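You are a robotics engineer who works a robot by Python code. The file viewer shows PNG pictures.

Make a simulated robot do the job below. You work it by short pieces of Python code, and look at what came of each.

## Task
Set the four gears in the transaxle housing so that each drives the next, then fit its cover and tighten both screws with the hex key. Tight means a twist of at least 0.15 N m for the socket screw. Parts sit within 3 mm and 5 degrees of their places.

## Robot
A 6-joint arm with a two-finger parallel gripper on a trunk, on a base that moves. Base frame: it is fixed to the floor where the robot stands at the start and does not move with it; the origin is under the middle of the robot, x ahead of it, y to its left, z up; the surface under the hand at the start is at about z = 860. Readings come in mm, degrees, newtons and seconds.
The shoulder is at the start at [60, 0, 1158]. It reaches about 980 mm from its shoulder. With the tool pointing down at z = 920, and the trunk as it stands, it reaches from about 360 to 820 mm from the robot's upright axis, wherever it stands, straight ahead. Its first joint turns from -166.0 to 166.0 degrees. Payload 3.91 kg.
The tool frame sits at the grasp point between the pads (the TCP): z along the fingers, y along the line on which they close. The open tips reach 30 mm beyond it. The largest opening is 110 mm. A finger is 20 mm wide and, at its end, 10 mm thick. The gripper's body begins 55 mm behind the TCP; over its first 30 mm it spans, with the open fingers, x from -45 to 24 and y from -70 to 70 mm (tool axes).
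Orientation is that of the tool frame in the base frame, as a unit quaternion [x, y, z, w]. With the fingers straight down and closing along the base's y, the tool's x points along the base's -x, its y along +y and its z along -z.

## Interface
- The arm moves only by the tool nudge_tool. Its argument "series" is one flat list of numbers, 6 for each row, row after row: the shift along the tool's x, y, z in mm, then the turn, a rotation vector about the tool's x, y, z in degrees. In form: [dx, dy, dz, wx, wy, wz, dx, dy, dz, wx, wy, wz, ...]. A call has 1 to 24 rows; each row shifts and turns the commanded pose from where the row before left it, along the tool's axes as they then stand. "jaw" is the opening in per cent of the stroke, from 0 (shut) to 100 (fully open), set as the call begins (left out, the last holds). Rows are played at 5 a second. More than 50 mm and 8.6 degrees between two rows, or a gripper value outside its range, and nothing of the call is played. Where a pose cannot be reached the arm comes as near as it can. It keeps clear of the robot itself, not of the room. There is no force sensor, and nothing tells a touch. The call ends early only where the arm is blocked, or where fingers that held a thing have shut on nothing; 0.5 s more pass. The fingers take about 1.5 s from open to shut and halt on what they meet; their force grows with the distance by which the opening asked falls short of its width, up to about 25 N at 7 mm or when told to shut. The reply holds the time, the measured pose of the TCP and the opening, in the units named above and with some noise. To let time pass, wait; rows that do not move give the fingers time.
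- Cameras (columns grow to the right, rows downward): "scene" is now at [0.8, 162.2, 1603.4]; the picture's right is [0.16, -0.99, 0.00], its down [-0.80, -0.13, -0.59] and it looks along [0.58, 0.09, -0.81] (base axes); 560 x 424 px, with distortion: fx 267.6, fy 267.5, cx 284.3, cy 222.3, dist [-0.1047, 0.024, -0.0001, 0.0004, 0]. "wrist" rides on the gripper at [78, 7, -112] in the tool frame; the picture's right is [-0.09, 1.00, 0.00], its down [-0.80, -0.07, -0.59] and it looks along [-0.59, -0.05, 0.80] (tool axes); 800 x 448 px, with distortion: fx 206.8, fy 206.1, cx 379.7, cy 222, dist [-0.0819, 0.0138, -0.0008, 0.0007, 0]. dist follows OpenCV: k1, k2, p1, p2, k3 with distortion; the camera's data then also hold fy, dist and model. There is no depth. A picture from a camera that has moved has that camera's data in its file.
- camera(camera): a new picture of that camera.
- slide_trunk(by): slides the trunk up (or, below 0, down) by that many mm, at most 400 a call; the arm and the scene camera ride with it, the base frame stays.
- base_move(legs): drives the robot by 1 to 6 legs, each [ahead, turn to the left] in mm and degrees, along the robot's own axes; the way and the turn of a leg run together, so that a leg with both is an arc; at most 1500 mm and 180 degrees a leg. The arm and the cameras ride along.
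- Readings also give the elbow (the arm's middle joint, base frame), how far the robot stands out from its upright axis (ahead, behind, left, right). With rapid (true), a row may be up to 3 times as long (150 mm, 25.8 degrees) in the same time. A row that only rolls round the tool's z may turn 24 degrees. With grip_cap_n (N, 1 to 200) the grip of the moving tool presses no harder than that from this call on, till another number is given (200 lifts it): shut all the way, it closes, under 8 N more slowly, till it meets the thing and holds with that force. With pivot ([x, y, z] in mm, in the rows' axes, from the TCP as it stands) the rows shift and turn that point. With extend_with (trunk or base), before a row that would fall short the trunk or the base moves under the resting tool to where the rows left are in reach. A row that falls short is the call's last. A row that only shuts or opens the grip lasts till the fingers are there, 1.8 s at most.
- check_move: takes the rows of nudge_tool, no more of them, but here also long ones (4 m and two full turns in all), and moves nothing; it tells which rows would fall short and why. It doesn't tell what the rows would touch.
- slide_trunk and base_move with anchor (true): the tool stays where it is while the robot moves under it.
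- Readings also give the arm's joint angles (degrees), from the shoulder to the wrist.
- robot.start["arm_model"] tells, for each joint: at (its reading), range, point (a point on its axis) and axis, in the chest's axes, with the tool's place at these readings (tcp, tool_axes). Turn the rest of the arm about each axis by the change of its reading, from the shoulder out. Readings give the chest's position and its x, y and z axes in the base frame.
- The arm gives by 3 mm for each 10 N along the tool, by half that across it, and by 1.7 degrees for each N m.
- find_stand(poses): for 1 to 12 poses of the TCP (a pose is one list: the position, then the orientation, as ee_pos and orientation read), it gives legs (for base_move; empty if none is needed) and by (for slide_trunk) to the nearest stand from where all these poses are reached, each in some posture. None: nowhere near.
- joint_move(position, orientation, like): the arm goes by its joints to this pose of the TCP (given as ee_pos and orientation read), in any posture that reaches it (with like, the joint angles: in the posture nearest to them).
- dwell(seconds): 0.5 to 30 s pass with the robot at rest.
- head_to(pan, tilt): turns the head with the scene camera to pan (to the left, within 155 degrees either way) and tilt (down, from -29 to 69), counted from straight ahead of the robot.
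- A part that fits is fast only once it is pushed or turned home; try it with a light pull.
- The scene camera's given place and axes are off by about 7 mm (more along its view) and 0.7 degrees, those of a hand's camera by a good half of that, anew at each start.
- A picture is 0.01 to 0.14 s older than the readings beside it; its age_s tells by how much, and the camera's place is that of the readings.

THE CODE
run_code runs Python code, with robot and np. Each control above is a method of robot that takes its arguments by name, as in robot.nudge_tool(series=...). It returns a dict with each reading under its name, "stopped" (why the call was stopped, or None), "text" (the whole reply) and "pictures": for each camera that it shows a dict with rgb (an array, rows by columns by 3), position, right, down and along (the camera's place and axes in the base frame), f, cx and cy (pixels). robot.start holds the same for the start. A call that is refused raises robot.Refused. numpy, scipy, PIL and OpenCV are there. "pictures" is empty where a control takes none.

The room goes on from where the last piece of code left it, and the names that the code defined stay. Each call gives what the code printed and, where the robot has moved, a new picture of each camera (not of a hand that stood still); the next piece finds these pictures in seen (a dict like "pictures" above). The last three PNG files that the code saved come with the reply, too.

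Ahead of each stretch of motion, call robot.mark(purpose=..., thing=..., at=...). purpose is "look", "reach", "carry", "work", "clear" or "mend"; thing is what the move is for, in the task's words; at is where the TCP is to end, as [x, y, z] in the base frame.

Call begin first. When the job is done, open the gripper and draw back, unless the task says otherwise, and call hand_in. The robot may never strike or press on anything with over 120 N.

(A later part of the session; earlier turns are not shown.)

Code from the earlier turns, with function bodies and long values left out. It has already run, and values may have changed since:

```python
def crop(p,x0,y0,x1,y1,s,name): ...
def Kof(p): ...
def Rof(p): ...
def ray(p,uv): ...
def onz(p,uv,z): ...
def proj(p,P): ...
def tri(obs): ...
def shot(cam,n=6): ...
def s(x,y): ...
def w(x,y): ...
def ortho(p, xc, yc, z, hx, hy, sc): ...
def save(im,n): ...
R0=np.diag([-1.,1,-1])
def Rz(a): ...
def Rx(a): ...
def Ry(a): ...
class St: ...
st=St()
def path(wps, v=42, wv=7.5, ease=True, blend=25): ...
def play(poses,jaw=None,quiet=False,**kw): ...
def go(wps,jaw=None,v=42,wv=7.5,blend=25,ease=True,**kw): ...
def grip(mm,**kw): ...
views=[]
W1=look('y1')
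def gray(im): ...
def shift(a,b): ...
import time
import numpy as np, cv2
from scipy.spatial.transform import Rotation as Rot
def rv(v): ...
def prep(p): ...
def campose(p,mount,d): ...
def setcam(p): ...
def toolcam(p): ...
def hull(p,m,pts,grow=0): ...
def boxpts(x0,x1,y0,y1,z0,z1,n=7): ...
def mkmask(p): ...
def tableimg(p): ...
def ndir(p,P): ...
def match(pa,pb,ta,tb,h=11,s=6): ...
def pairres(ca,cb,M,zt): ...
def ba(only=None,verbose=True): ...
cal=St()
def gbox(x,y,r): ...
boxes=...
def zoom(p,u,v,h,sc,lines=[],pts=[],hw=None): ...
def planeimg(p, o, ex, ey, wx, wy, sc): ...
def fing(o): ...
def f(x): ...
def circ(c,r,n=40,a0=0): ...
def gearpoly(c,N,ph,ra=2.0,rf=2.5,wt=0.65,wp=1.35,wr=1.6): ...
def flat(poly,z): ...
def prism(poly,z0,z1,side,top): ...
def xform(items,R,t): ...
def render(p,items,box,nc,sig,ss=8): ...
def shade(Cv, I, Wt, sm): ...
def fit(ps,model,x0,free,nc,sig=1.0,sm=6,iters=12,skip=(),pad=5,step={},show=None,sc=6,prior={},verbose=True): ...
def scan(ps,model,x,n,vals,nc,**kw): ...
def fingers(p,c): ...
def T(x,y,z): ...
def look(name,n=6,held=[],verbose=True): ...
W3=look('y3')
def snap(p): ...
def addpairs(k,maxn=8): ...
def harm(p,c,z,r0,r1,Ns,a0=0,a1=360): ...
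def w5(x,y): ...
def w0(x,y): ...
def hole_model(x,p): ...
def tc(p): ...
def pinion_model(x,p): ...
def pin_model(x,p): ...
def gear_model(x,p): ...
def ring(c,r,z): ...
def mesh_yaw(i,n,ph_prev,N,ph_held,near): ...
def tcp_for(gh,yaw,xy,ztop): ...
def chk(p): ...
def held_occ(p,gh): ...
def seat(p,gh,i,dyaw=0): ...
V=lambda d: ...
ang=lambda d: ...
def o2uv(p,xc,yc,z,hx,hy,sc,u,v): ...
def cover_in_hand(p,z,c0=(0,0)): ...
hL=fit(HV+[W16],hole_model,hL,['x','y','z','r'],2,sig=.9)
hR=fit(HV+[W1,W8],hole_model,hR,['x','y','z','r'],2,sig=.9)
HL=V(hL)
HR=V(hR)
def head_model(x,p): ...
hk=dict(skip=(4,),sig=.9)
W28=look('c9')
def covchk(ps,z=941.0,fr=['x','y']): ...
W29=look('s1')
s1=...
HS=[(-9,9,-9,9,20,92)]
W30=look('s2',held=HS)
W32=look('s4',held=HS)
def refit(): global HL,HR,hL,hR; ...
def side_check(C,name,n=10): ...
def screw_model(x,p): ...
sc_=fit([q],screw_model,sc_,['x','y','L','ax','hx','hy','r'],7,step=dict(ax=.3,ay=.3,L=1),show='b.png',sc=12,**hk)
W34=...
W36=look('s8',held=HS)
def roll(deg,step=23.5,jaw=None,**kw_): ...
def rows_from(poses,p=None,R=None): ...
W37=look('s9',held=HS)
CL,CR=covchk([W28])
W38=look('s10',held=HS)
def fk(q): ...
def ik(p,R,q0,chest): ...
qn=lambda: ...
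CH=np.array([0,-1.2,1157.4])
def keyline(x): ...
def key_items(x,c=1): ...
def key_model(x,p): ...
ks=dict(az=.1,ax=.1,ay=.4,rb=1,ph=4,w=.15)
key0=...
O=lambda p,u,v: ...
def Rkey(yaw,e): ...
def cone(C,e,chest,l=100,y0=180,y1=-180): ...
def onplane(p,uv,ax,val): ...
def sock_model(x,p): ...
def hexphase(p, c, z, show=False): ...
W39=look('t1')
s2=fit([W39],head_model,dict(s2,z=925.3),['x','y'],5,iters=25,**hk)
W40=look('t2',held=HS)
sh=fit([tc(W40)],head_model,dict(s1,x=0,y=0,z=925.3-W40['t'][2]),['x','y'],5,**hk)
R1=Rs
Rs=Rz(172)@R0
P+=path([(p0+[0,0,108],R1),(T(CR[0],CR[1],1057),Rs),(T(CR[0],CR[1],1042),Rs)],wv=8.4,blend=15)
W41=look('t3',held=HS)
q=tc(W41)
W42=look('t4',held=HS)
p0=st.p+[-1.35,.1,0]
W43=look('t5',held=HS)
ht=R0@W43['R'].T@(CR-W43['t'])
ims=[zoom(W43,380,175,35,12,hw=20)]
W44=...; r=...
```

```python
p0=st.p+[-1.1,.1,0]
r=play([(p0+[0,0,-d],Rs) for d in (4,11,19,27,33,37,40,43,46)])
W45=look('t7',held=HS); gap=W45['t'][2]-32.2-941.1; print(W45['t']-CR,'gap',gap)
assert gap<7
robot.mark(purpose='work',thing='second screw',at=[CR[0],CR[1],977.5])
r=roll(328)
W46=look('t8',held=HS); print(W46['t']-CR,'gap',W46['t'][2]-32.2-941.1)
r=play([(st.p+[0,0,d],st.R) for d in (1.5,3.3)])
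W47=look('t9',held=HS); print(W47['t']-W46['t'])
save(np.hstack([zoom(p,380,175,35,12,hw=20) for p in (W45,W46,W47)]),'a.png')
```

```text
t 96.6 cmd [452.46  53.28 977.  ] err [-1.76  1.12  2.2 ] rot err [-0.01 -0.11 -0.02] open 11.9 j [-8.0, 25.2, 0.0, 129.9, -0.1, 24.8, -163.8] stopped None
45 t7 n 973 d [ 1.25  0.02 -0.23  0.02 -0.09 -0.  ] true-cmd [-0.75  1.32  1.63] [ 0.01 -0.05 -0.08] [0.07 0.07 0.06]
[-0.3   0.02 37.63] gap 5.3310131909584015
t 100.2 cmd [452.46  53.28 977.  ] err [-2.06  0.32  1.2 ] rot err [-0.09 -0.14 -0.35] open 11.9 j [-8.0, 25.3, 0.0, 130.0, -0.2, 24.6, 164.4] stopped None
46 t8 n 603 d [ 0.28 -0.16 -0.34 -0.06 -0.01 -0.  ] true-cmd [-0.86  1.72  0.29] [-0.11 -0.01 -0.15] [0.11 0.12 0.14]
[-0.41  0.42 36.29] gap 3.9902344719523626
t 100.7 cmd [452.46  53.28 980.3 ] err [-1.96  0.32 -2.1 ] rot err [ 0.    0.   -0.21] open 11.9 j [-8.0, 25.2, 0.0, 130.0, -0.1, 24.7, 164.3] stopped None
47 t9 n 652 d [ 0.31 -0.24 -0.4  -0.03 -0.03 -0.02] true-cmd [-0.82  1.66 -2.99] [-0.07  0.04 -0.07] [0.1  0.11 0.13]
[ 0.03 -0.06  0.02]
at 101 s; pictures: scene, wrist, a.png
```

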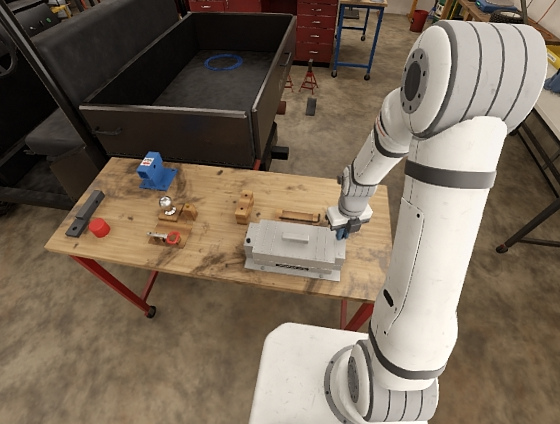

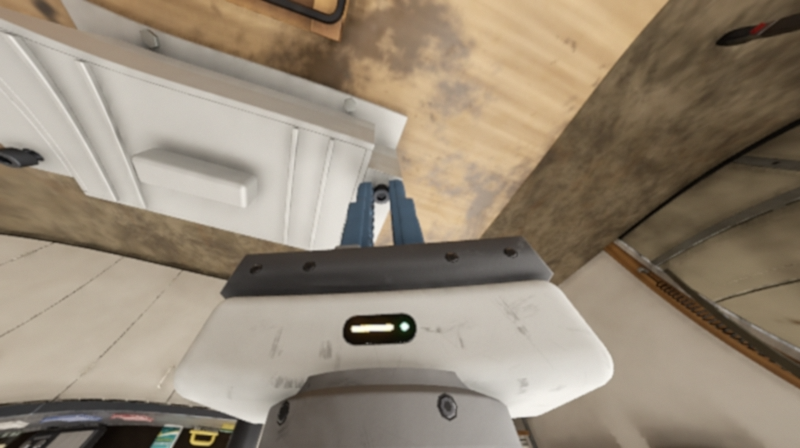

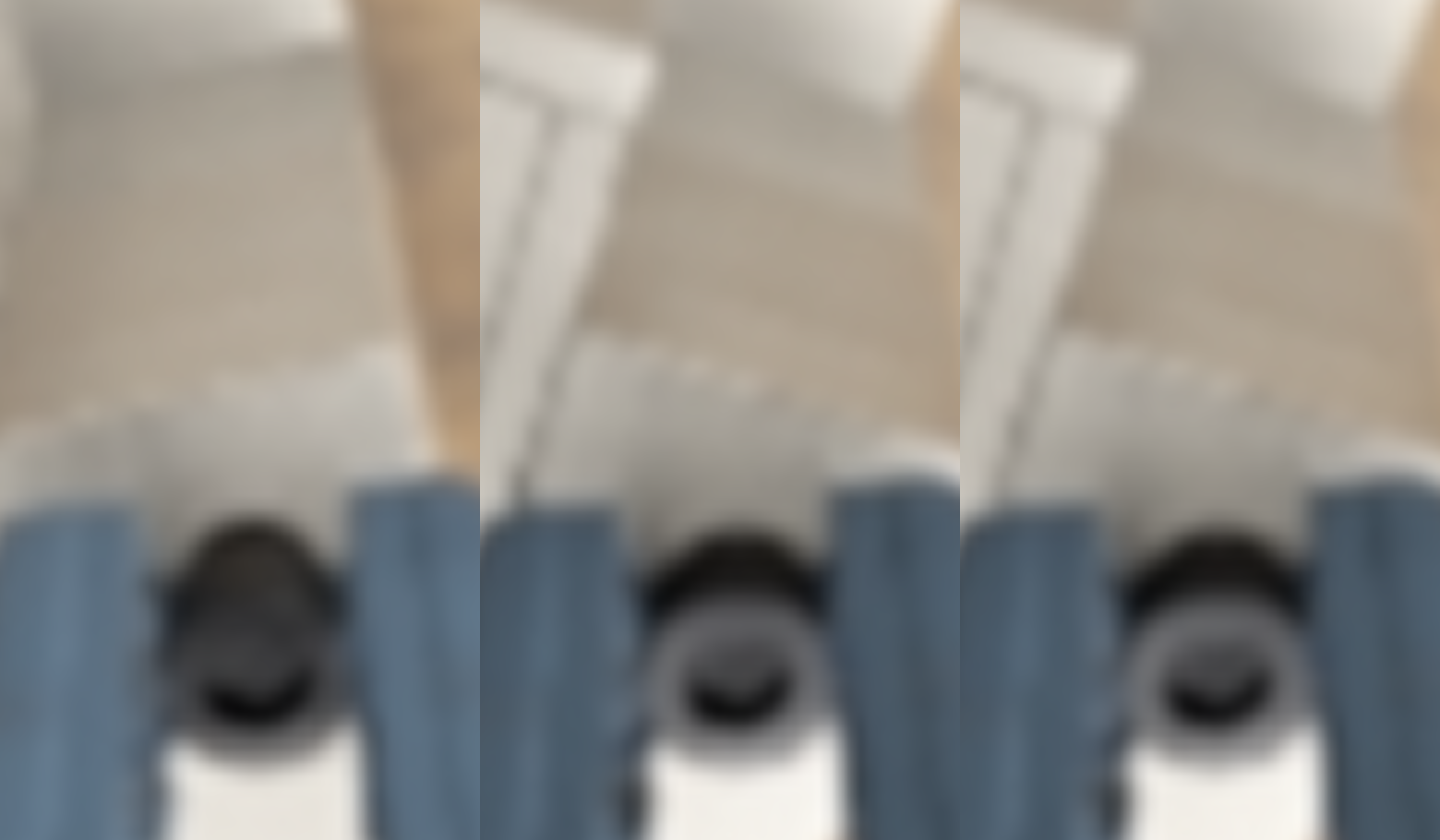

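```python
t0=time.time(); ba(verbose=False); print(cal.mount,cal.zt,time.time()-t0); refit(); CL,CR=covchk([W28])
print([round(p['t'][2]-W30['t'][2]+925.3-8-941,2) for p in (W34,W36,W37,W38)],[round(p['t'][2]-W40['t'][2]+925.3-8-941,2) for p in (W45,W46,W47)])
key=fit([W1,W3,W29,W37,W39,W41,W44],key_model,key0,['x','y','z','L','S','w','az','ax'],2,sig=.9,sm=4,step=ks,iters=15)
Kd=Rz(key['az'])@[0,1,0]; GK=V(key)+Kd*15.2; GK[2]=key['z']+13.6; RK=Rkey(90+key['az'],60); print(GK)
def simulate(P,chest,q=None):
    q=qn() if q is None else q; out=[]
    for p,R in P: q,e=ik(p,R,q,chest); out.append(np.r_[q,e])
    return np.array(out)
st.off=np.array([-1,1.5,0])
WP=[(st.p+[0,0,32],Rz(-146)@R0),(T(500,80,1018),Rz(-50)@R0),(T(540,115,1012),Rkey(45,15)),(T(*(GK+[1,0,85])),RK),(T(*(GK+[1,0,45])),RK)]
P=path(WP,wv=14,v=45,blend=20); print(len(P))
np.set_printoptions(precision=0)
for dz in (0,-190): print(simulate(P,CH+[0,0,dz])[[0,5,10,15,18,21,-2,-1]])
np.set_printoptions(precision=2)
print([p for p,_ in P[:4]])
print(robot.check_move(series=rows_from(P[-1::-2][::-1]))['text'])
```

```text
[-1.21 -1.76 -0.25 -0.32 -0.06 -0.09] 857.338490116117 7.376498222351074
HL [394.63 324.69 897.23] HR [450.86  54.75 897.11]
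cover holes [ 0.41  0.18 43.77] [ 0.78 -0.15 43.89]
[np.float64(6.22), np.float64(6.17), np.float64(4.76), np.float64(4.79)] [np.float64(5.43), np.float64(4.06), np.float64(4.09)]
{'x': '547.69+-0.04', 'y': '124.76+-0.03', 'z': '871.62+-0.04', 'L': '136.57+-0.11', 'S': '36.46+-0.07', 'w': '5.69+-0.03', 'az': '0.39+-0.03', 'ax': '0.00+-0.05'} rms 6.43 it 10
[547.59 139.96 885.22]
21
Traceback (most recent call last):
  File "code61", line 14, in <module>
    for dz in (0,-190): print(simulate(P,CH+[0,0,dz])[[0,5,10,15,18,21,-2,-1]])
                              ~~~~~~~~~~~~~~~~~~~~~~~^^^^^^^^^^^^^^^^^^^^^^^^^
IndexError: index 21 is out of bounds for axis 0 with size 21
at 101 s; pictures: none, as the robot has not moved
```

```python
np.set_printoptions(precision=0)
for dz in (0,-190): print(simulate(P,CH+[0,0,dz])[[0,5,10,13,15,17,-2,-1]])
np.set_printoptions(precision=2)
print([p for p,_ in P[:4]])
print(robot.check_move(series=rows_from(P))['text'])
OBS={'box':(364,483,70,308,857,945),'ears':(381,466,40,339,857,943),'handle':(412,434,149,230,940,963),'plate':(347,502,42,339,857,869),'table':(295,775,-120,900,800,857.3),
'rest1':(536.5,592,121,145.2,857,868.7),'rest2':(536.5,592,253,277.5,857,868.7),'floor':(536.5,592,121,277,857,859),'sL':(388,401,318,331,940,954),'sR':(444.4,457.4,48,61.3,940,953),'block':(510,615,368,402,857,918)}
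def handpts(o): return {'fing':np.vstack([boxpts(-10,10,sg*o/2,sg*(o/2+10),0,30) for sg in (1,-1)]+[boxpts(-10,10,sg*o/2,sg*(o/2+10),z,z+4) for sg in (1,-1) for z in range(0,27,5)]+[boxpts(-10,10,sg*o/2,sg*(o/2+16),-55,0) for sg in (1,-1)]),
 'body':np.vstack([boxpts(-24,24,-57,57,-105,-55),boxpts(-45,-24,-25,25,-125,-60),boxpts(-45,45,-45,45,-250,-105),boxpts(60,100,-15,30,-135,-95)])}
def clear(P,o,extra=None):
    H=handpts(o); res={}
    if extra is not None: H['key']=extra
    for hn,pts in H.items():
        for on,b in OBS.items():
            lo=np.array(b[::2]);hi=np.array(b[1::2]); ds=[]
            for p,R in P:
                X=pts@R.T+p+st.off; ds.append(np.linalg.norm(np.maximum(np.maximum(lo-X,X-hi),0),axis=1).min())
            if min(ds)<20: res[hn+'-'+on]=(round(float(min(ds)),1),int(np.argmin(ds)))
    return res
print(clear(P,22)); print(clear([(T(*GK),RK)],18))
```

```text
[[  -8.   22.  129.    0.   29.  157.    0.]
 [ -10.   24.  123.   -0.   34.   89.    0.]
 [ -11.   25.  121.    2.   27.   20.    0.]
 [ -10.   26.  120.   16.   23.  -35.    0.]
 [  -5.   29.  121.   56.   26. -100.    0.]
 [   2.   38.  118.   75.   47. -141.    0.]
 [   4.   50.  110.   75.   64. -158.    0.]
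 [   4.   52.  109.   75.   63. -159.    0.]]
[[  -8.    3.  118.   -0.   59.  157.    0.]
 [ -10.    7.  111.    0.   62.   89.    0.]
 [ -11.    9.  109.    1.   55.   21.    0.]
 [ -10.    9.  109.    8.   50.  -26.    0.]
 [  -5.   11.  112.   30.   47.  -68.    0.]
 [   2.   17.  113.   57.   58. -112.    0.]
 [   4.   28.  111.   66.   71. -136.    0.]
 [   4.   30.  111.   67.   70. -138.    0.]]
[array([ 452.67,   53.39, 1001.31]), array([ 457.98,   56.14, 1012.95]), array([ 465.03,   59.81, 1013.78]), array([ 472.08,   63.47, 1014.6 ])]
every row is in reach
{'fing-sR': (18.4, 0), 'body-box': (9.0, 20)}
{'fing-table': (4.3, 0), 'fing-rest1': (1.9, 0), 'fing-floor': (2.6, 0), 'body-box': (7.8, 0), 'body-table': (0.0, 0)}
at 101 s; pictures: scene, wrist
```

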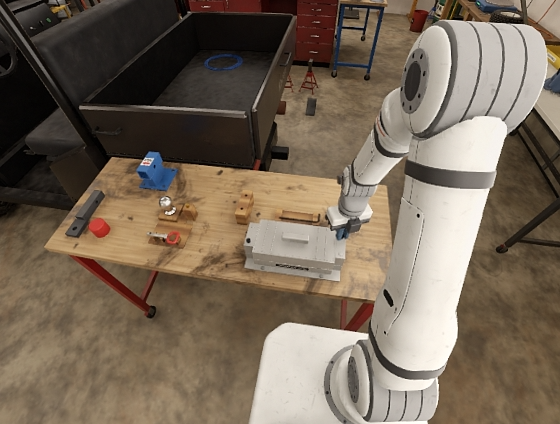

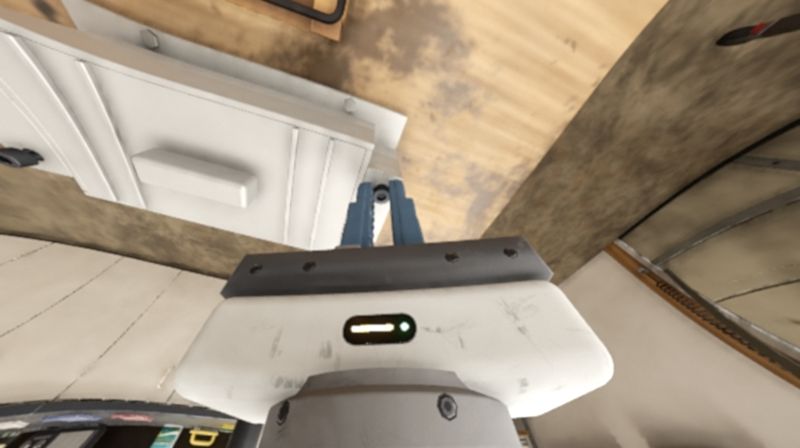

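```python
RK=Rkey(-90+key['az'],-60); print(RK)
WP=[(st.p+[0,0,35],Rz(-152)@R0),(T(525,90,1012),Rkey(-115,-22)),(T(*(GK+[2,0,90])),Rkey(-90,-54)),(T(*(GK+[1.5,0,42])),RK)]
P=path(WP,wv=8.2,v=30,blend=15); print(len(P))
print(clear(P,22)); print(clear([(T(*GK),RK)],18))
np.set_printoptions(precision=0)
for dz in (0,-190): print(simulate(P+[(T(*GK),RK)],CH+[0,0,dz])[[0,3,6,9,12,-2,-1]])
np.set_printoptions(precision=2)
print([p for p,_ in P[:4]])
print(robot.check_move(series=rows_from(P+[(T(*GK),RK)]))['text'])
```

```text
[[-0.    1.   -0.01]
 [ 0.5   0.01  0.87]
 [ 0.87  0.   -0.5 ]]
14
{'fing-sR': (12.3, 0), 'body-box': (9.5, 13)}
{'fing-table': (4.3, 0), 'fing-rest1': (1.9, 0), 'fing-floor': (2.6, 0), 'body-box': (7.8, 0), 'body-table': (18.9, 0)}
[[ -8.  23. 129.   0.  28. 162.   0.]
 [ -6.  22. 127.  19.  25. 123.   0.]
 [ -2.  27. 123.  49.  29.  73.   0.]
 [  2.  37. 117.  69.  47.  39.   0.]
 [  4.  51. 110.  74.  62.  22.   0.]
 [  4.  53. 109.  75.  63.  20.   0.]
 [  4.  58. 107.  77.  62.  17.   0.]]
[[ -8.   4. 118.  -0.  58. 162.   0.]
 [ -6.   4. 115.  10.  54. 135.   0.]
 [ -2.   9. 112.  28.  52. 100.   0.]
 [  2.  17. 112.  52.  60.  66.   0.]
 [  4.  28. 111.  65.  69.  44.   0.]
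 [  4.  30. 111.  67.  70.  42.   0.]
 [  4.  34. 112.  69.  68.  36.   0.]]
[array([452.46,  53.28, 995.17]), array([ 459.69,   56.74, 1014.98]), array([ 473.64,   63.42, 1014.35]), array([ 487.59,   70.1 , 1013.72])]
every row is in reach
at 101 s; pictures: scene, wrist
```

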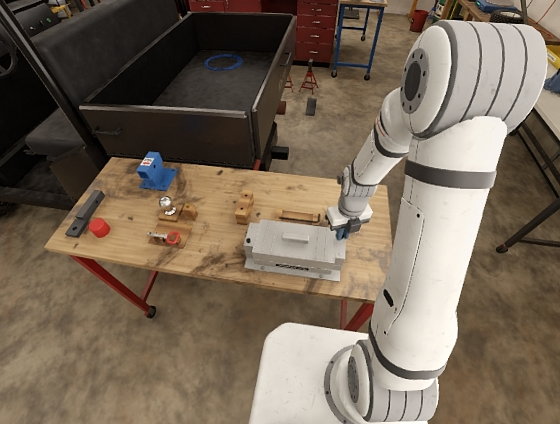

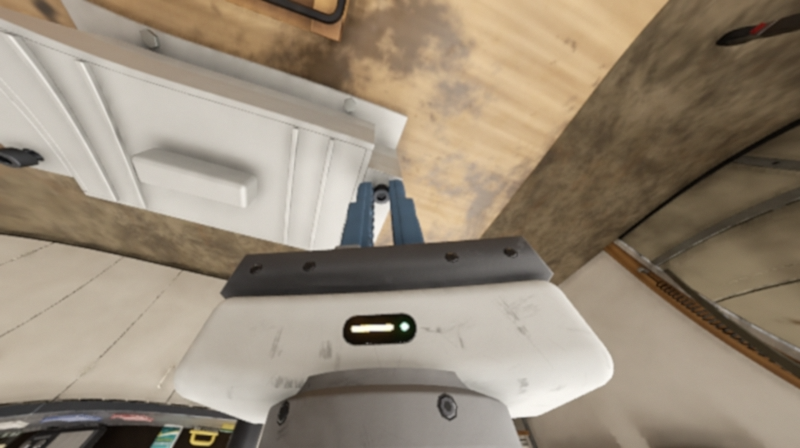

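```python
robot.mark(purpose='clear',thing='second screw',at=[495,74,1014])
grip(24)
r=play(P[:4])
robot.mark(purpose='reach',thing='hex key',at=GK.tolist())
r=robot.slide_trunk(by=-180,anchor=True); print(r['text']); st.r=r; st.m=np.array(r['ee_pos']); st.M=Rot.from_quat(r['orientation']).as_matrix()
boxes['sR']=(442,460,46,64,940,955); boxes['sL']=(386,404,316,334,940,956)
W48=look('k1')
```

```text
t 101.4 cmd [452.46  53.28 980.3 ] err [-2.96  1.62  1.1 ] rot err [-0.09 -0.14 -0.21] open 23.5 j [-8.0, 24.8, 0.0, 130.0, -0.2, 25.1, 164.3] stopped None
t 102.7 cmd [ 487.59   70.1  1013.72] err [-2.19  1.7   0.28] rot err [0.06 0.18 0.13] open 23.5 j [-5.7, 21.9, 0.0, 127.5, 19.5, 25.2, 122.8] stopped None
clock: 105.7
ee_pos: [484.2, 70.5, 1015.0]
orientation: [0.918, 0.386, 0.078, -0.05]
opening: 23.5
joint angles: [-5.7, 4.5, 0.0, 116.7, 10.3, 52.4, 134.3]
elbow: [128.9, 5.9, 1377.1]
trunk travel left (down, up): [-403.0, 207.0]
robot x, y, heading: [-0.2, 3.0, 0.0]
stands out: [555.0, 260.0, 263.0, 263.0]
chest position: [-1.0, 0.2, 980.6]
chest axes: [[1.0, 0.0, 0.0], [0.0, 1.0, 0.0], [0.0, 0.0, 1.0]]
head pan, tilt: [9.0, 53.8]
48 k1 n 491 d [ 0.33 -0.56  1.34 -0.1  -0.01 -0.09] true-cmd [-3.27  1.26  0.96] [-0.06  0.14  0.15] [0.14 0.17 0.18]
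at 106 s; pictures: scene, wrist
```

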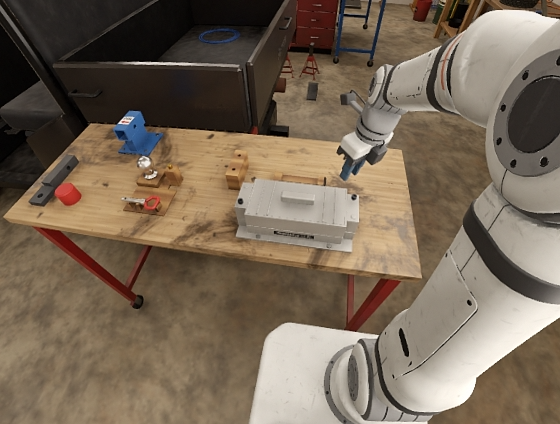

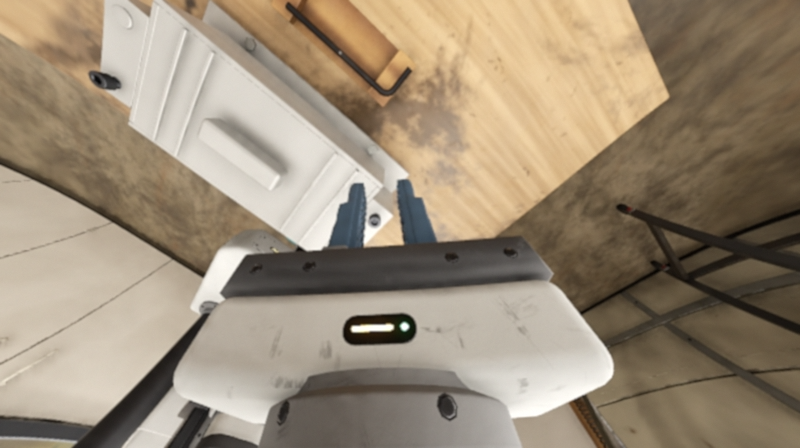

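```python
CH=np.array([-1,.2,980.6]); st.off=np.array([-3,1.4,.7])
P=path([(T(528,92,1010),Rkey(-114,-24)),(T(*(GK+[3,0,85])),Rkey(-90,-55)),(T(*(GK+[1.5,0,42])),RK),(T(*(GK+[.5,0,24])),RK)],wv=8.2,v=26,blend=15)
print(clear(P,20)); t=robot.check_move(series=rows_from(P))['text']; print(t); assert 'every row' in t
r=play(P,jaw=19)
W49=look('k2'); print(W49['t']-GK)
k2=fit([W49],lambda x,p:key_model(x,p)+fingers(p,2),key,['x','y','az'],3,skip=(2,),sig=.9,sm=4,step=ks,show='b.png')
save(zoom(W49,385,170,80,7),'a.png')
```

```text
{'body-box': (8.4, 11)}
every row is in reach
t 108.6 cmd [551.09 138.56 908.52] err [-5.39 -1.16  0.78] rot err [-0.13  0.2  -0.08] open 18.4 j [4.5, 32.9, 0.0, 112.8, 68.2, 68.2, 37.4] stopped None
49 k2 n 710 d [-1.66 -2.1  -2.06  0.12 -0.06  0.01] true-cmd [-5.06 -0.93 -1.71] [ 0.01  0.1  -0.03] [0.09 0.1  0.19]
[-1.56 -2.33 21.59]
{'x': '547.68+-0.07', 'y': '124.66+-0.22', 'az': '0.38+-0.05'} rms 4.37 it 9
at 109 s; pictures: scene, wrist, b.png, a.png
```

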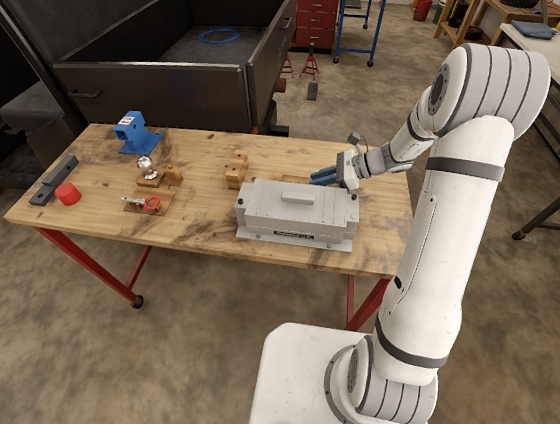

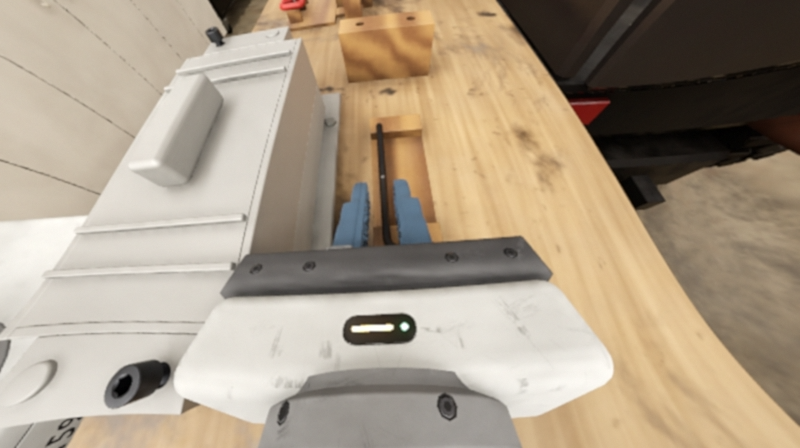

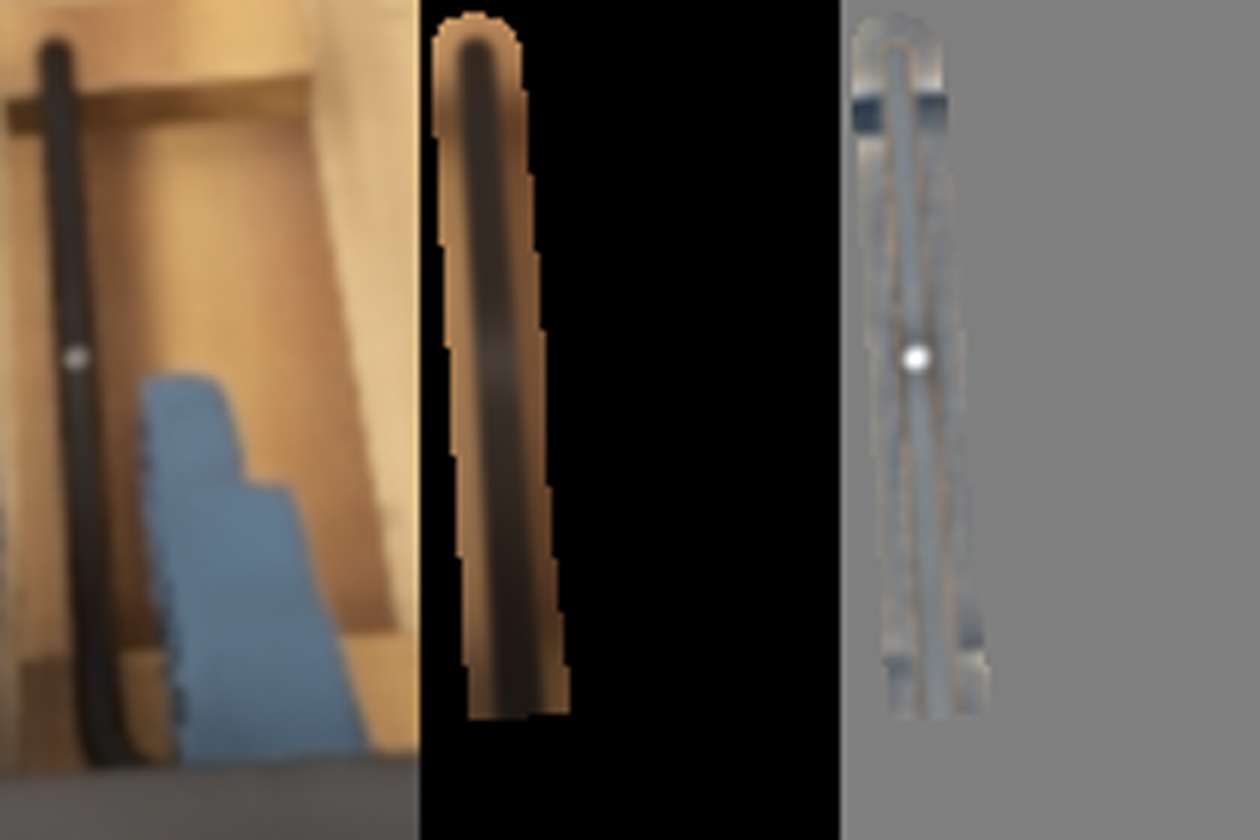

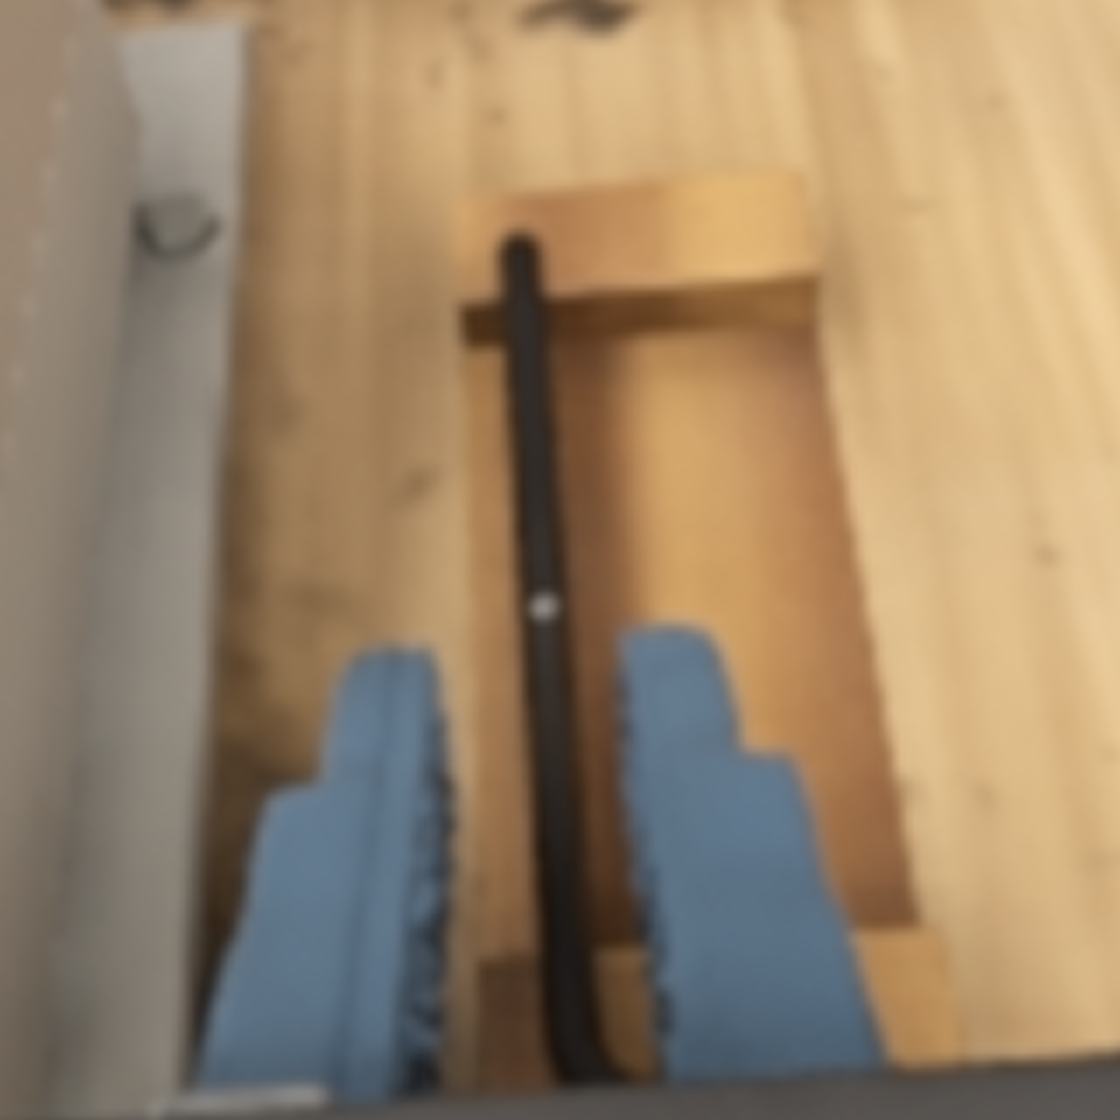

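```python
cal.m0[0]=-1.1; cal.m0[2]=-2.7; cal.msig[2]=.7
ba(verbose=False); addpairs(len(views)-1); ba(verbose=False); print(cal.mount,cal.zt,W49['d'],W49['t']-st.p)
DZ=cal.zt-857.33; hL['z']+=DZ; hR['z']+=DZ; refit(); ZC=941+DZ; CL,CR=covchk([W28],z=ZC)
for k in OBS: b=OBS[k]; OBS[k]=b[:4]+(b[4]+DZ,b[5]+DZ)
for k in boxes: b=boxes[k]; boxes[k]=b[:4]+(b[4]+DZ,b[5]+DZ)
key=fit([W1,W3,W29,W37,W39,W41,W44],key_model,dict(key,z=key['z']+DZ),['x','y','z','L','S','w','az','ax'],2,sig=.9,sm=4,step=ks,iters=15)
Kd=Rz(key['az'])@[0,1,0]; GK=V(key)+Kd*15.2; GK[2]=key['z']+13.6; print(GK,W49['t']-GK)
def screw_in(x,p):
    c=(x['x'],x['y']); return [('face',flat(circ(c,4.53),ZC),None,5),('side',flat(circ(c,4),ZC),flat(circ(c,4),x['z']-8),5)]+prism(circ(c,x['r']),x['z']-8,x['z'],1,2)+[('face',flat(circ(c,x['rs'],6,x['ph']),x['z']),None,3)]
sR=dict(x=HR[0],y=HR[1],z=ZC+12.1,r=6.5,rs=3.6,ph=0); sL=dict(sR,x=HL[0],y=HL[1],z=ZC+12.8)
sk=dict(sig=.9,sm=5,step=dict(ph=3))
sR=fit([W49,W48],screw_in,sR,['x','y','z'],6,**sk); sR=scan([W49],screw_in,sR,'ph',np.arange(0,60,6),6,**sk); sR=fit([W49,W48],screw_in,sR,['x','y','z','ph','rs'],6,show='a.png',**sk)
sL=fit([W48,W41,W44,W45],screw_in,sL,['x','y','z'],6,**sk); sL=scan([W48],screw_in,sL,'ph',np.arange(0,60,6),6,**sk); sL=fit([W48,W44],screw_in,sL,['x','y','z','ph','rs'],6,**sk)
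print(sR['z']-8-ZC,sL['z']-8-ZC)
save(np.hstack([np.clip(ortho(p,s_['x'],s_['y'],s_['z'],9,9,22).astype(float)*2.5,0,255) for p,s_ in ((W49,sR),(W48,sL),(W46,sL),(W45,sL))]),'b.png')
```

```text
[-1.21 -1.78 -2.85 -0.32 -0.06 -0.09] 859.9053351748835 [-1.47  0.15 -0.69  0.04 -0.01  0.03] [-4.87  1.32 -0.34]
HL [394.65 324.67 899.81] HR [450.87  54.76 899.68]
cover holes [ 0.41  0.19 43.76] [ 0.76 -0.12 43.89]
{'x': '547.72+-0.04', 'y': '124.75+-0.03', 'z': '874.22+-0.04', 'L': '136.56+-0.11', 'S': '36.45+-0.07', 'w': '5.68+-0.03', 'az': '0.38+-0.03', 'ax': '-0.02+-0.05'} rms 6.43 it 2
[547.62 139.95 887.82] [-1.4  -0.07 20.36]
{'x': '451.72+-0.05', 'y': '54.61+-0.02', 'z': '955.66+-0.05'} rms 6.41 it 12
{'x': '451.92+-0.04', 'y': '54.63+-0.02', 'z': '955.77+-0.04', 'ph': '28.20+-1.80', 'rs': '3.41+-0.03'} rms 6.33 it 8
{'x': '395.13+-0.09', 'y': '323.31+-0.15', 'z': '956.14+-0.13'} rms 6.86 it 9
{'x': '395.14+-0.10', 'y': '323.20+-0.15', 'z': '956.06+-0.14', 'ph': '17.84+-12.59', 'rs': '3.19+-0.19'} rms 6.63 it 12
4.199614056018163 4.480586806014799
at 109 s; pictures: a.png, b.png
```

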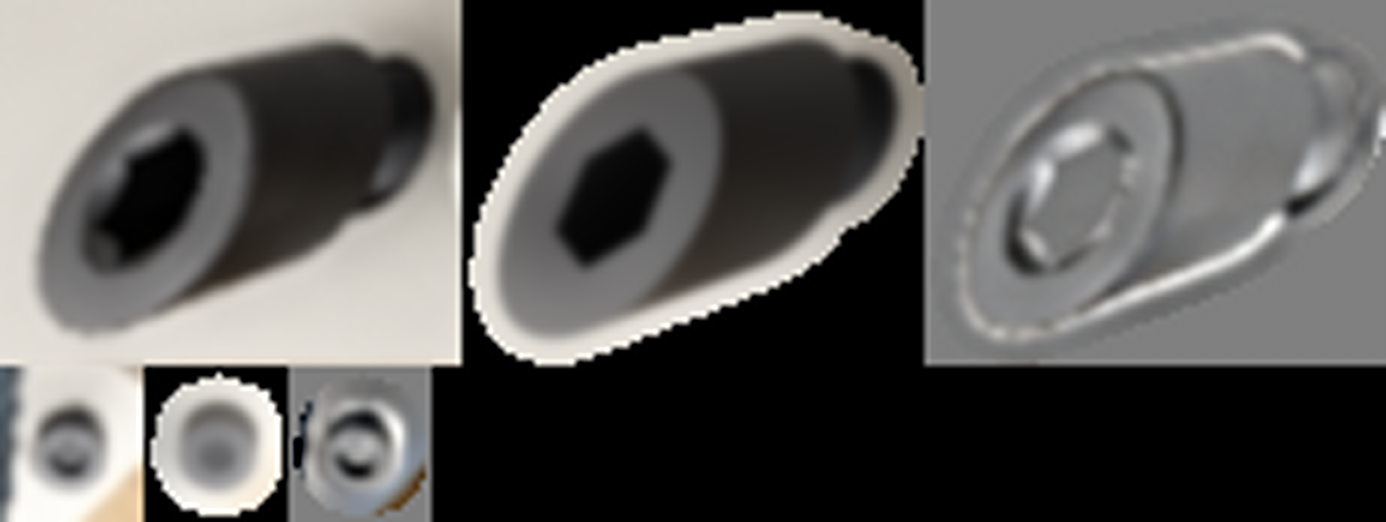

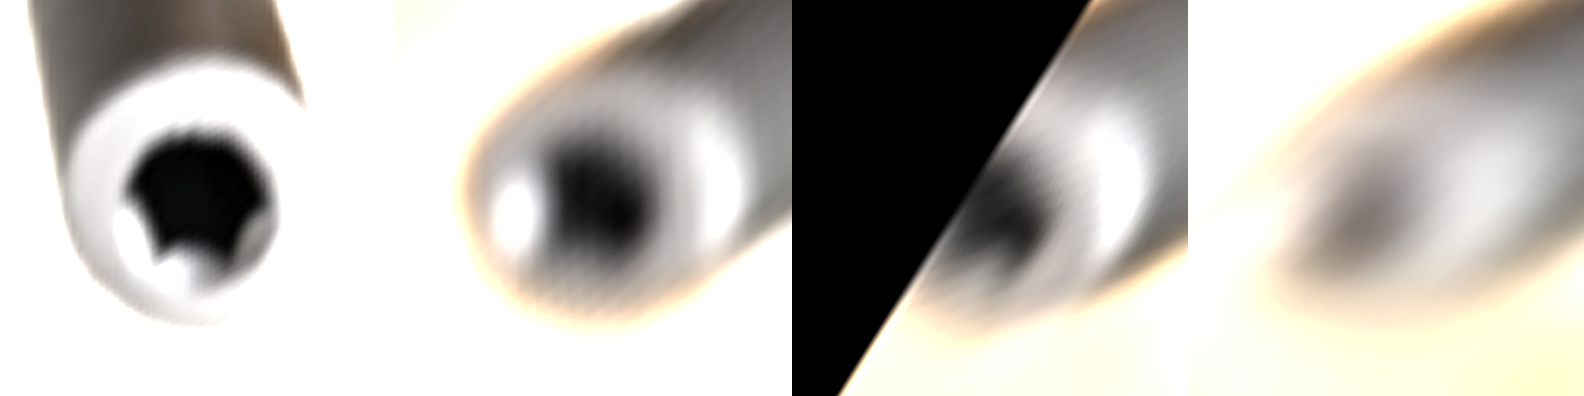

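```python
st.off=W49['t']-st.p
robot.mark(purpose='reach',thing='hex key',at=GK.tolist())
g_=T(*GK)+[-.2,0,0]
r=play([(g_+[0,0,d],RK) for d in (15,8,3,0)])
W50=look('k3'); e=W50['t']-GK; print(e)
assert np.abs(e).max()<1.6
r=grip(0)
HK=[(-25,60,-8,8,-15,120)]
W51=look('k4',held=HK)
km=lambda x,p:key_model(x,p)+fingers(p,2)
k2=fit([W51],km,key,['x','y','az'],3,skip=(2,),sig=.9,sm=4,step=ks)
save(np.hstack([zoom(p,385,180,80,7,hw=45) for p in (W50,W51)]),'a.png')
```

```text
t 109.6 cmd [552.29 138.63 888.16] err [-2.99  0.87  1.44] rot err [-0.13  0.2  -0.08] open 18.4 j [4.4, 35.5, 0.0, 112.3, 69.1, 67.4, 35.4] stopped None
50 k3 n 919 d [ 0.07 -0.27 -0.72 -0.    0.03 -0.1 ] true-cmd [-2.83  1.91 -0.18] [-0.06  0.14 -0.01] [0.06 0.06 0.11]
[1.85 0.59 0.15]
Traceback (most recent call last):
  File "code67", line 7, in <module>
    assert np.abs(e).max()<1.6
           ^^^^^^^^^^^^^^^^^^^
AssertionError
at 110 s; pictures: scene, wrist
```

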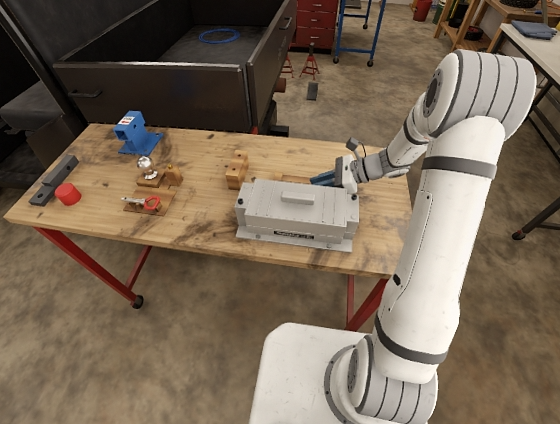

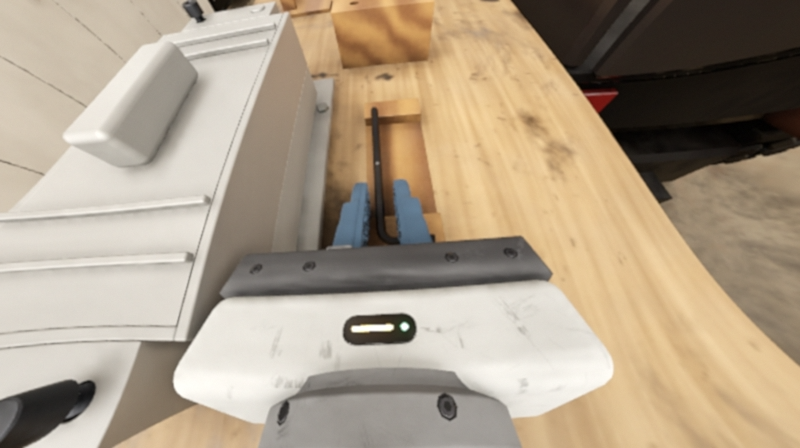

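```python
r=grip(0)
HK=[(-25,60,-8,8,-15,120)]
W51=look('k4',held=HK)
km=lambda x,p:key_model(x,p)+fingers(p,2)
k2=fit([W51],km,dict(key,x=key['x']+1.8),['x','y','az'],3,skip=(2,),sig=.9,sm=4,step=ks)
save(np.hstack([zoom(p,385,180,80,7,hw=55) for p in (W50,W51)]),'a.png')
```

```text
t 110.4 cmd [552.29 138.63 888.16] err [-2.79  0.87  1.14] rot err [-0.13  0.2  -0.08] open 5.8 j [4.4, 35.5, 0.0, 112.3, 69.1, 67.4, 35.4] stopped None
51 k4 n 1060 d [ 0.1  -0.31 -0.69 -0.01  0.04 -0.12] true-cmd [-2.61  1.96 -0.45] [-0.08  0.15 -0.04] [0.05 0.05 0.09]
{'x': '549.32+-0.15', 'y': '125.12+-0.23', 'az': '-0.13+-0.09'} rms 4.51 it 3
at 110 s; pictures: scene, wrist, a.png
```

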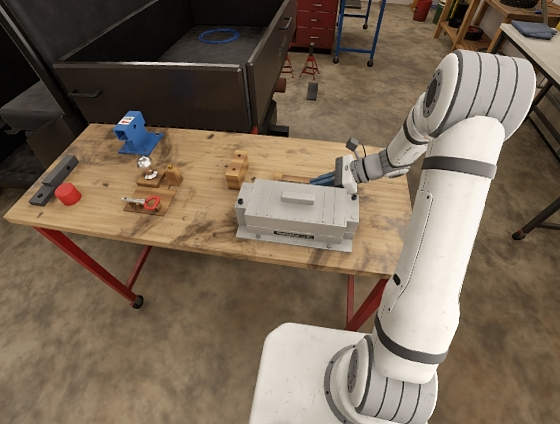

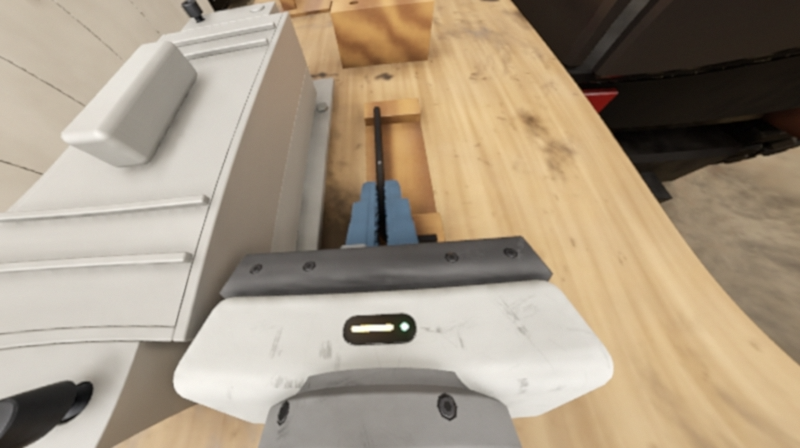

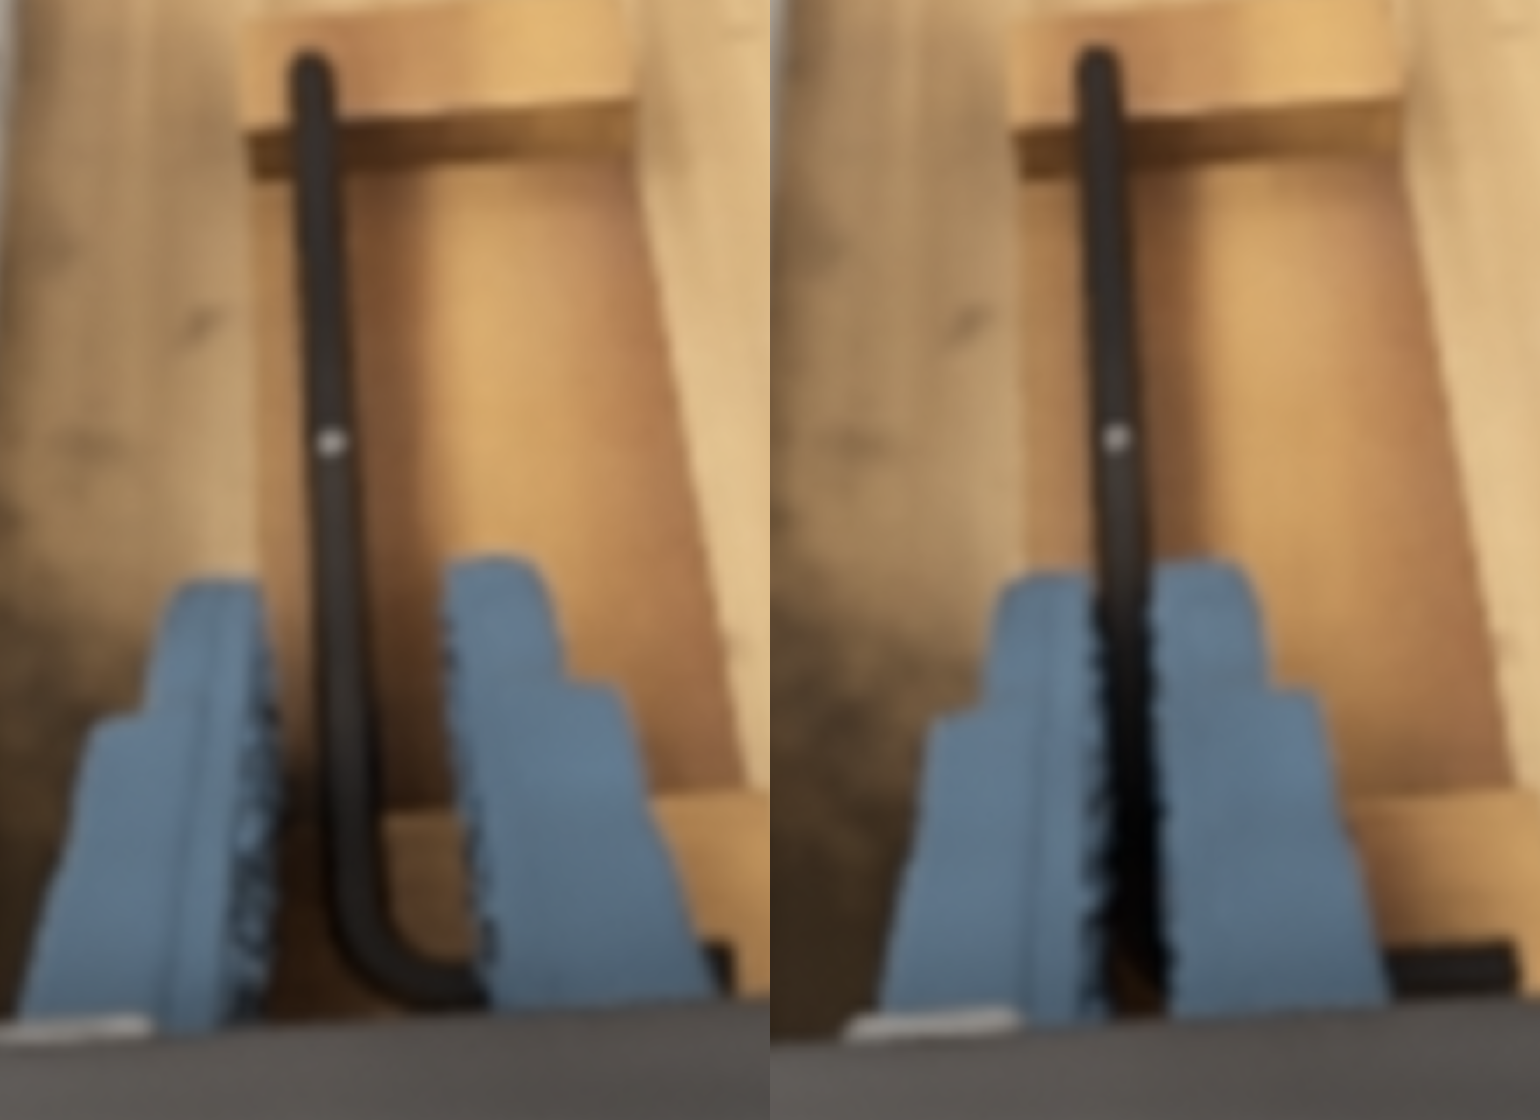

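```python
def hv(p):
    q=dict(p); q.update(snap(W51)); q['t']=W51['t']; q['R']=W51['R']; return q
def keyRT(x):
    R=Rz(x['az'])@Rx(x['ax'])@Ry(x['ay']); return R,V(x)-R@[0,30,0]
def keyh_model(x,p):
    it=[]
    if 'sock' in p: it+=[('hull',p['sock'],None,3)]
    return it+xform(key_items(x)+[('face',flat(circ((0,x['yd']),x['rd'],12),3.0),None,2)],*keyRT(x))+fingers(p,3)
kk=dict(skip=(3,),sig=.9,sm=4,step=dict(az=.15,ax=.2,ay=1,w=.15,rd=.2))
kh=dict(k2,yd=66,rd=1.5,ay=0,ax=0); kh['x'],kh['y'],kh['z']=V(k2)+Rz(k2['az'])@[0,30,0]
kh=fit([hv(W51)],keyh_model,kh,['x','y','az','yd','ay','w'],4,show='a.png',**kk); kh0=dict(kh)
def key_in_tool(x):
    R,t=keyRT(x); return W51['R'].T@R, W51['R'].T@(t+R@[0,x['L'],0]-W51['t'])
def kpose(x,tip,psi,off=None):
    Rk,tt=key_in_tool(dict(x,ay=0)); u=Rz(psi)@[1.,0,0]; Rw=np.c_[np.cross([0,0,1.],u),[0,0,-1.],-u]; R=Rw@Rk.T
    return np.array(tip)-R@tt-(st.off if off is None else off),R
def keypts(x):
    R,t=keyRT(x); return (np.vstack([i[1] for i in key_items(x)])@R.T+t-W51['t'])@W51['R']
print(key_in_tool(kh))
SR=np.array([451.75,54.62,955.7]); st.off=np.array([-3.3,1.5,0.])
WP=[(st.p+[1,0,45],st.R),(st.p+[3,0,120],Rkey(-90,-42)),kpose(kh,(545,130,975),-75),kpose(kh,(490,75,985),20),kpose(kh,SR+[0,0,22],106),kpose(kh,SR+[0,0,9],116)]
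P=path(WP,v=40,wv=14,blend=25); print(len(P),clear(P[1:],6,keypts(kh)))
np.set_printoptions(precision=0); print(simulate(P,CH)[::2]); np.set_printoptions(precision=2)
print(robot.check_move(series=rows_from(P[-1::-2][::-1]+[kpose(kh,SR-[0,0,4],a) for a in np.linspace(116,-150,9)]))['text'])
SL=np.array([395.05,324.8,956.2])
print(robot.check_move(series=rows_from(P[-1::-3][::-1]+[kpose(kh,SL-[0,0,4],a) for a in np.linspace(200,-112,13)]))['text'])
```

```text
{'x': '549.58+-0.10', 'y': '154.77+-0.21', 'az': '-0.04+-0.08', 'yd': '67.07+-0.24', 'ay': '0.63+-2.34', 'w': '6.03+-0.08'} rms 4.12 it 12
(array([[-0.01,  0.5 ,  0.87],
       [ 1.  ,  0.01,  0.01],
       [-0.  ,  0.87, -0.5 ]]), array([ 48.84,   0.76, 111.25]))
23 {'body-box': (15.3, 0), 'key-ears': (19.1, 21), 'key-sR': (9.1, 21)}
[[   5.   34.  111.   68.   68.   38.    0.]
 [   1.   22.  107.   54.   65.   58.    0.]
 [  -8.   16.  100.   22.   63.   83.    0.]
 [ -19.   16.   93.   -8.   71.  102.    0.]
 [ -28.   15.   94.  -31.   76.  104.    0.]
 [ -25.    4.  107.  -32.   59.   79.    0.]
 [ -19.   -5.  117.  -22.   44.   43.    0.]
 [  -8.  -10.  121.    6.   39.  -12.    0.]
 [   2.   -8.  119.   28.   50.  -60.    0.]
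 [   7.   -2.  114.   33.   65.  -92.    0.]
 [   8.    4.  108.   29.   80. -116.    0.]
 [   7.    8.  105.   25.   85. -129.    0.]]
every row is in reach
every row is in reach
at 110 s; pictures: scene, wrist, a.png
```

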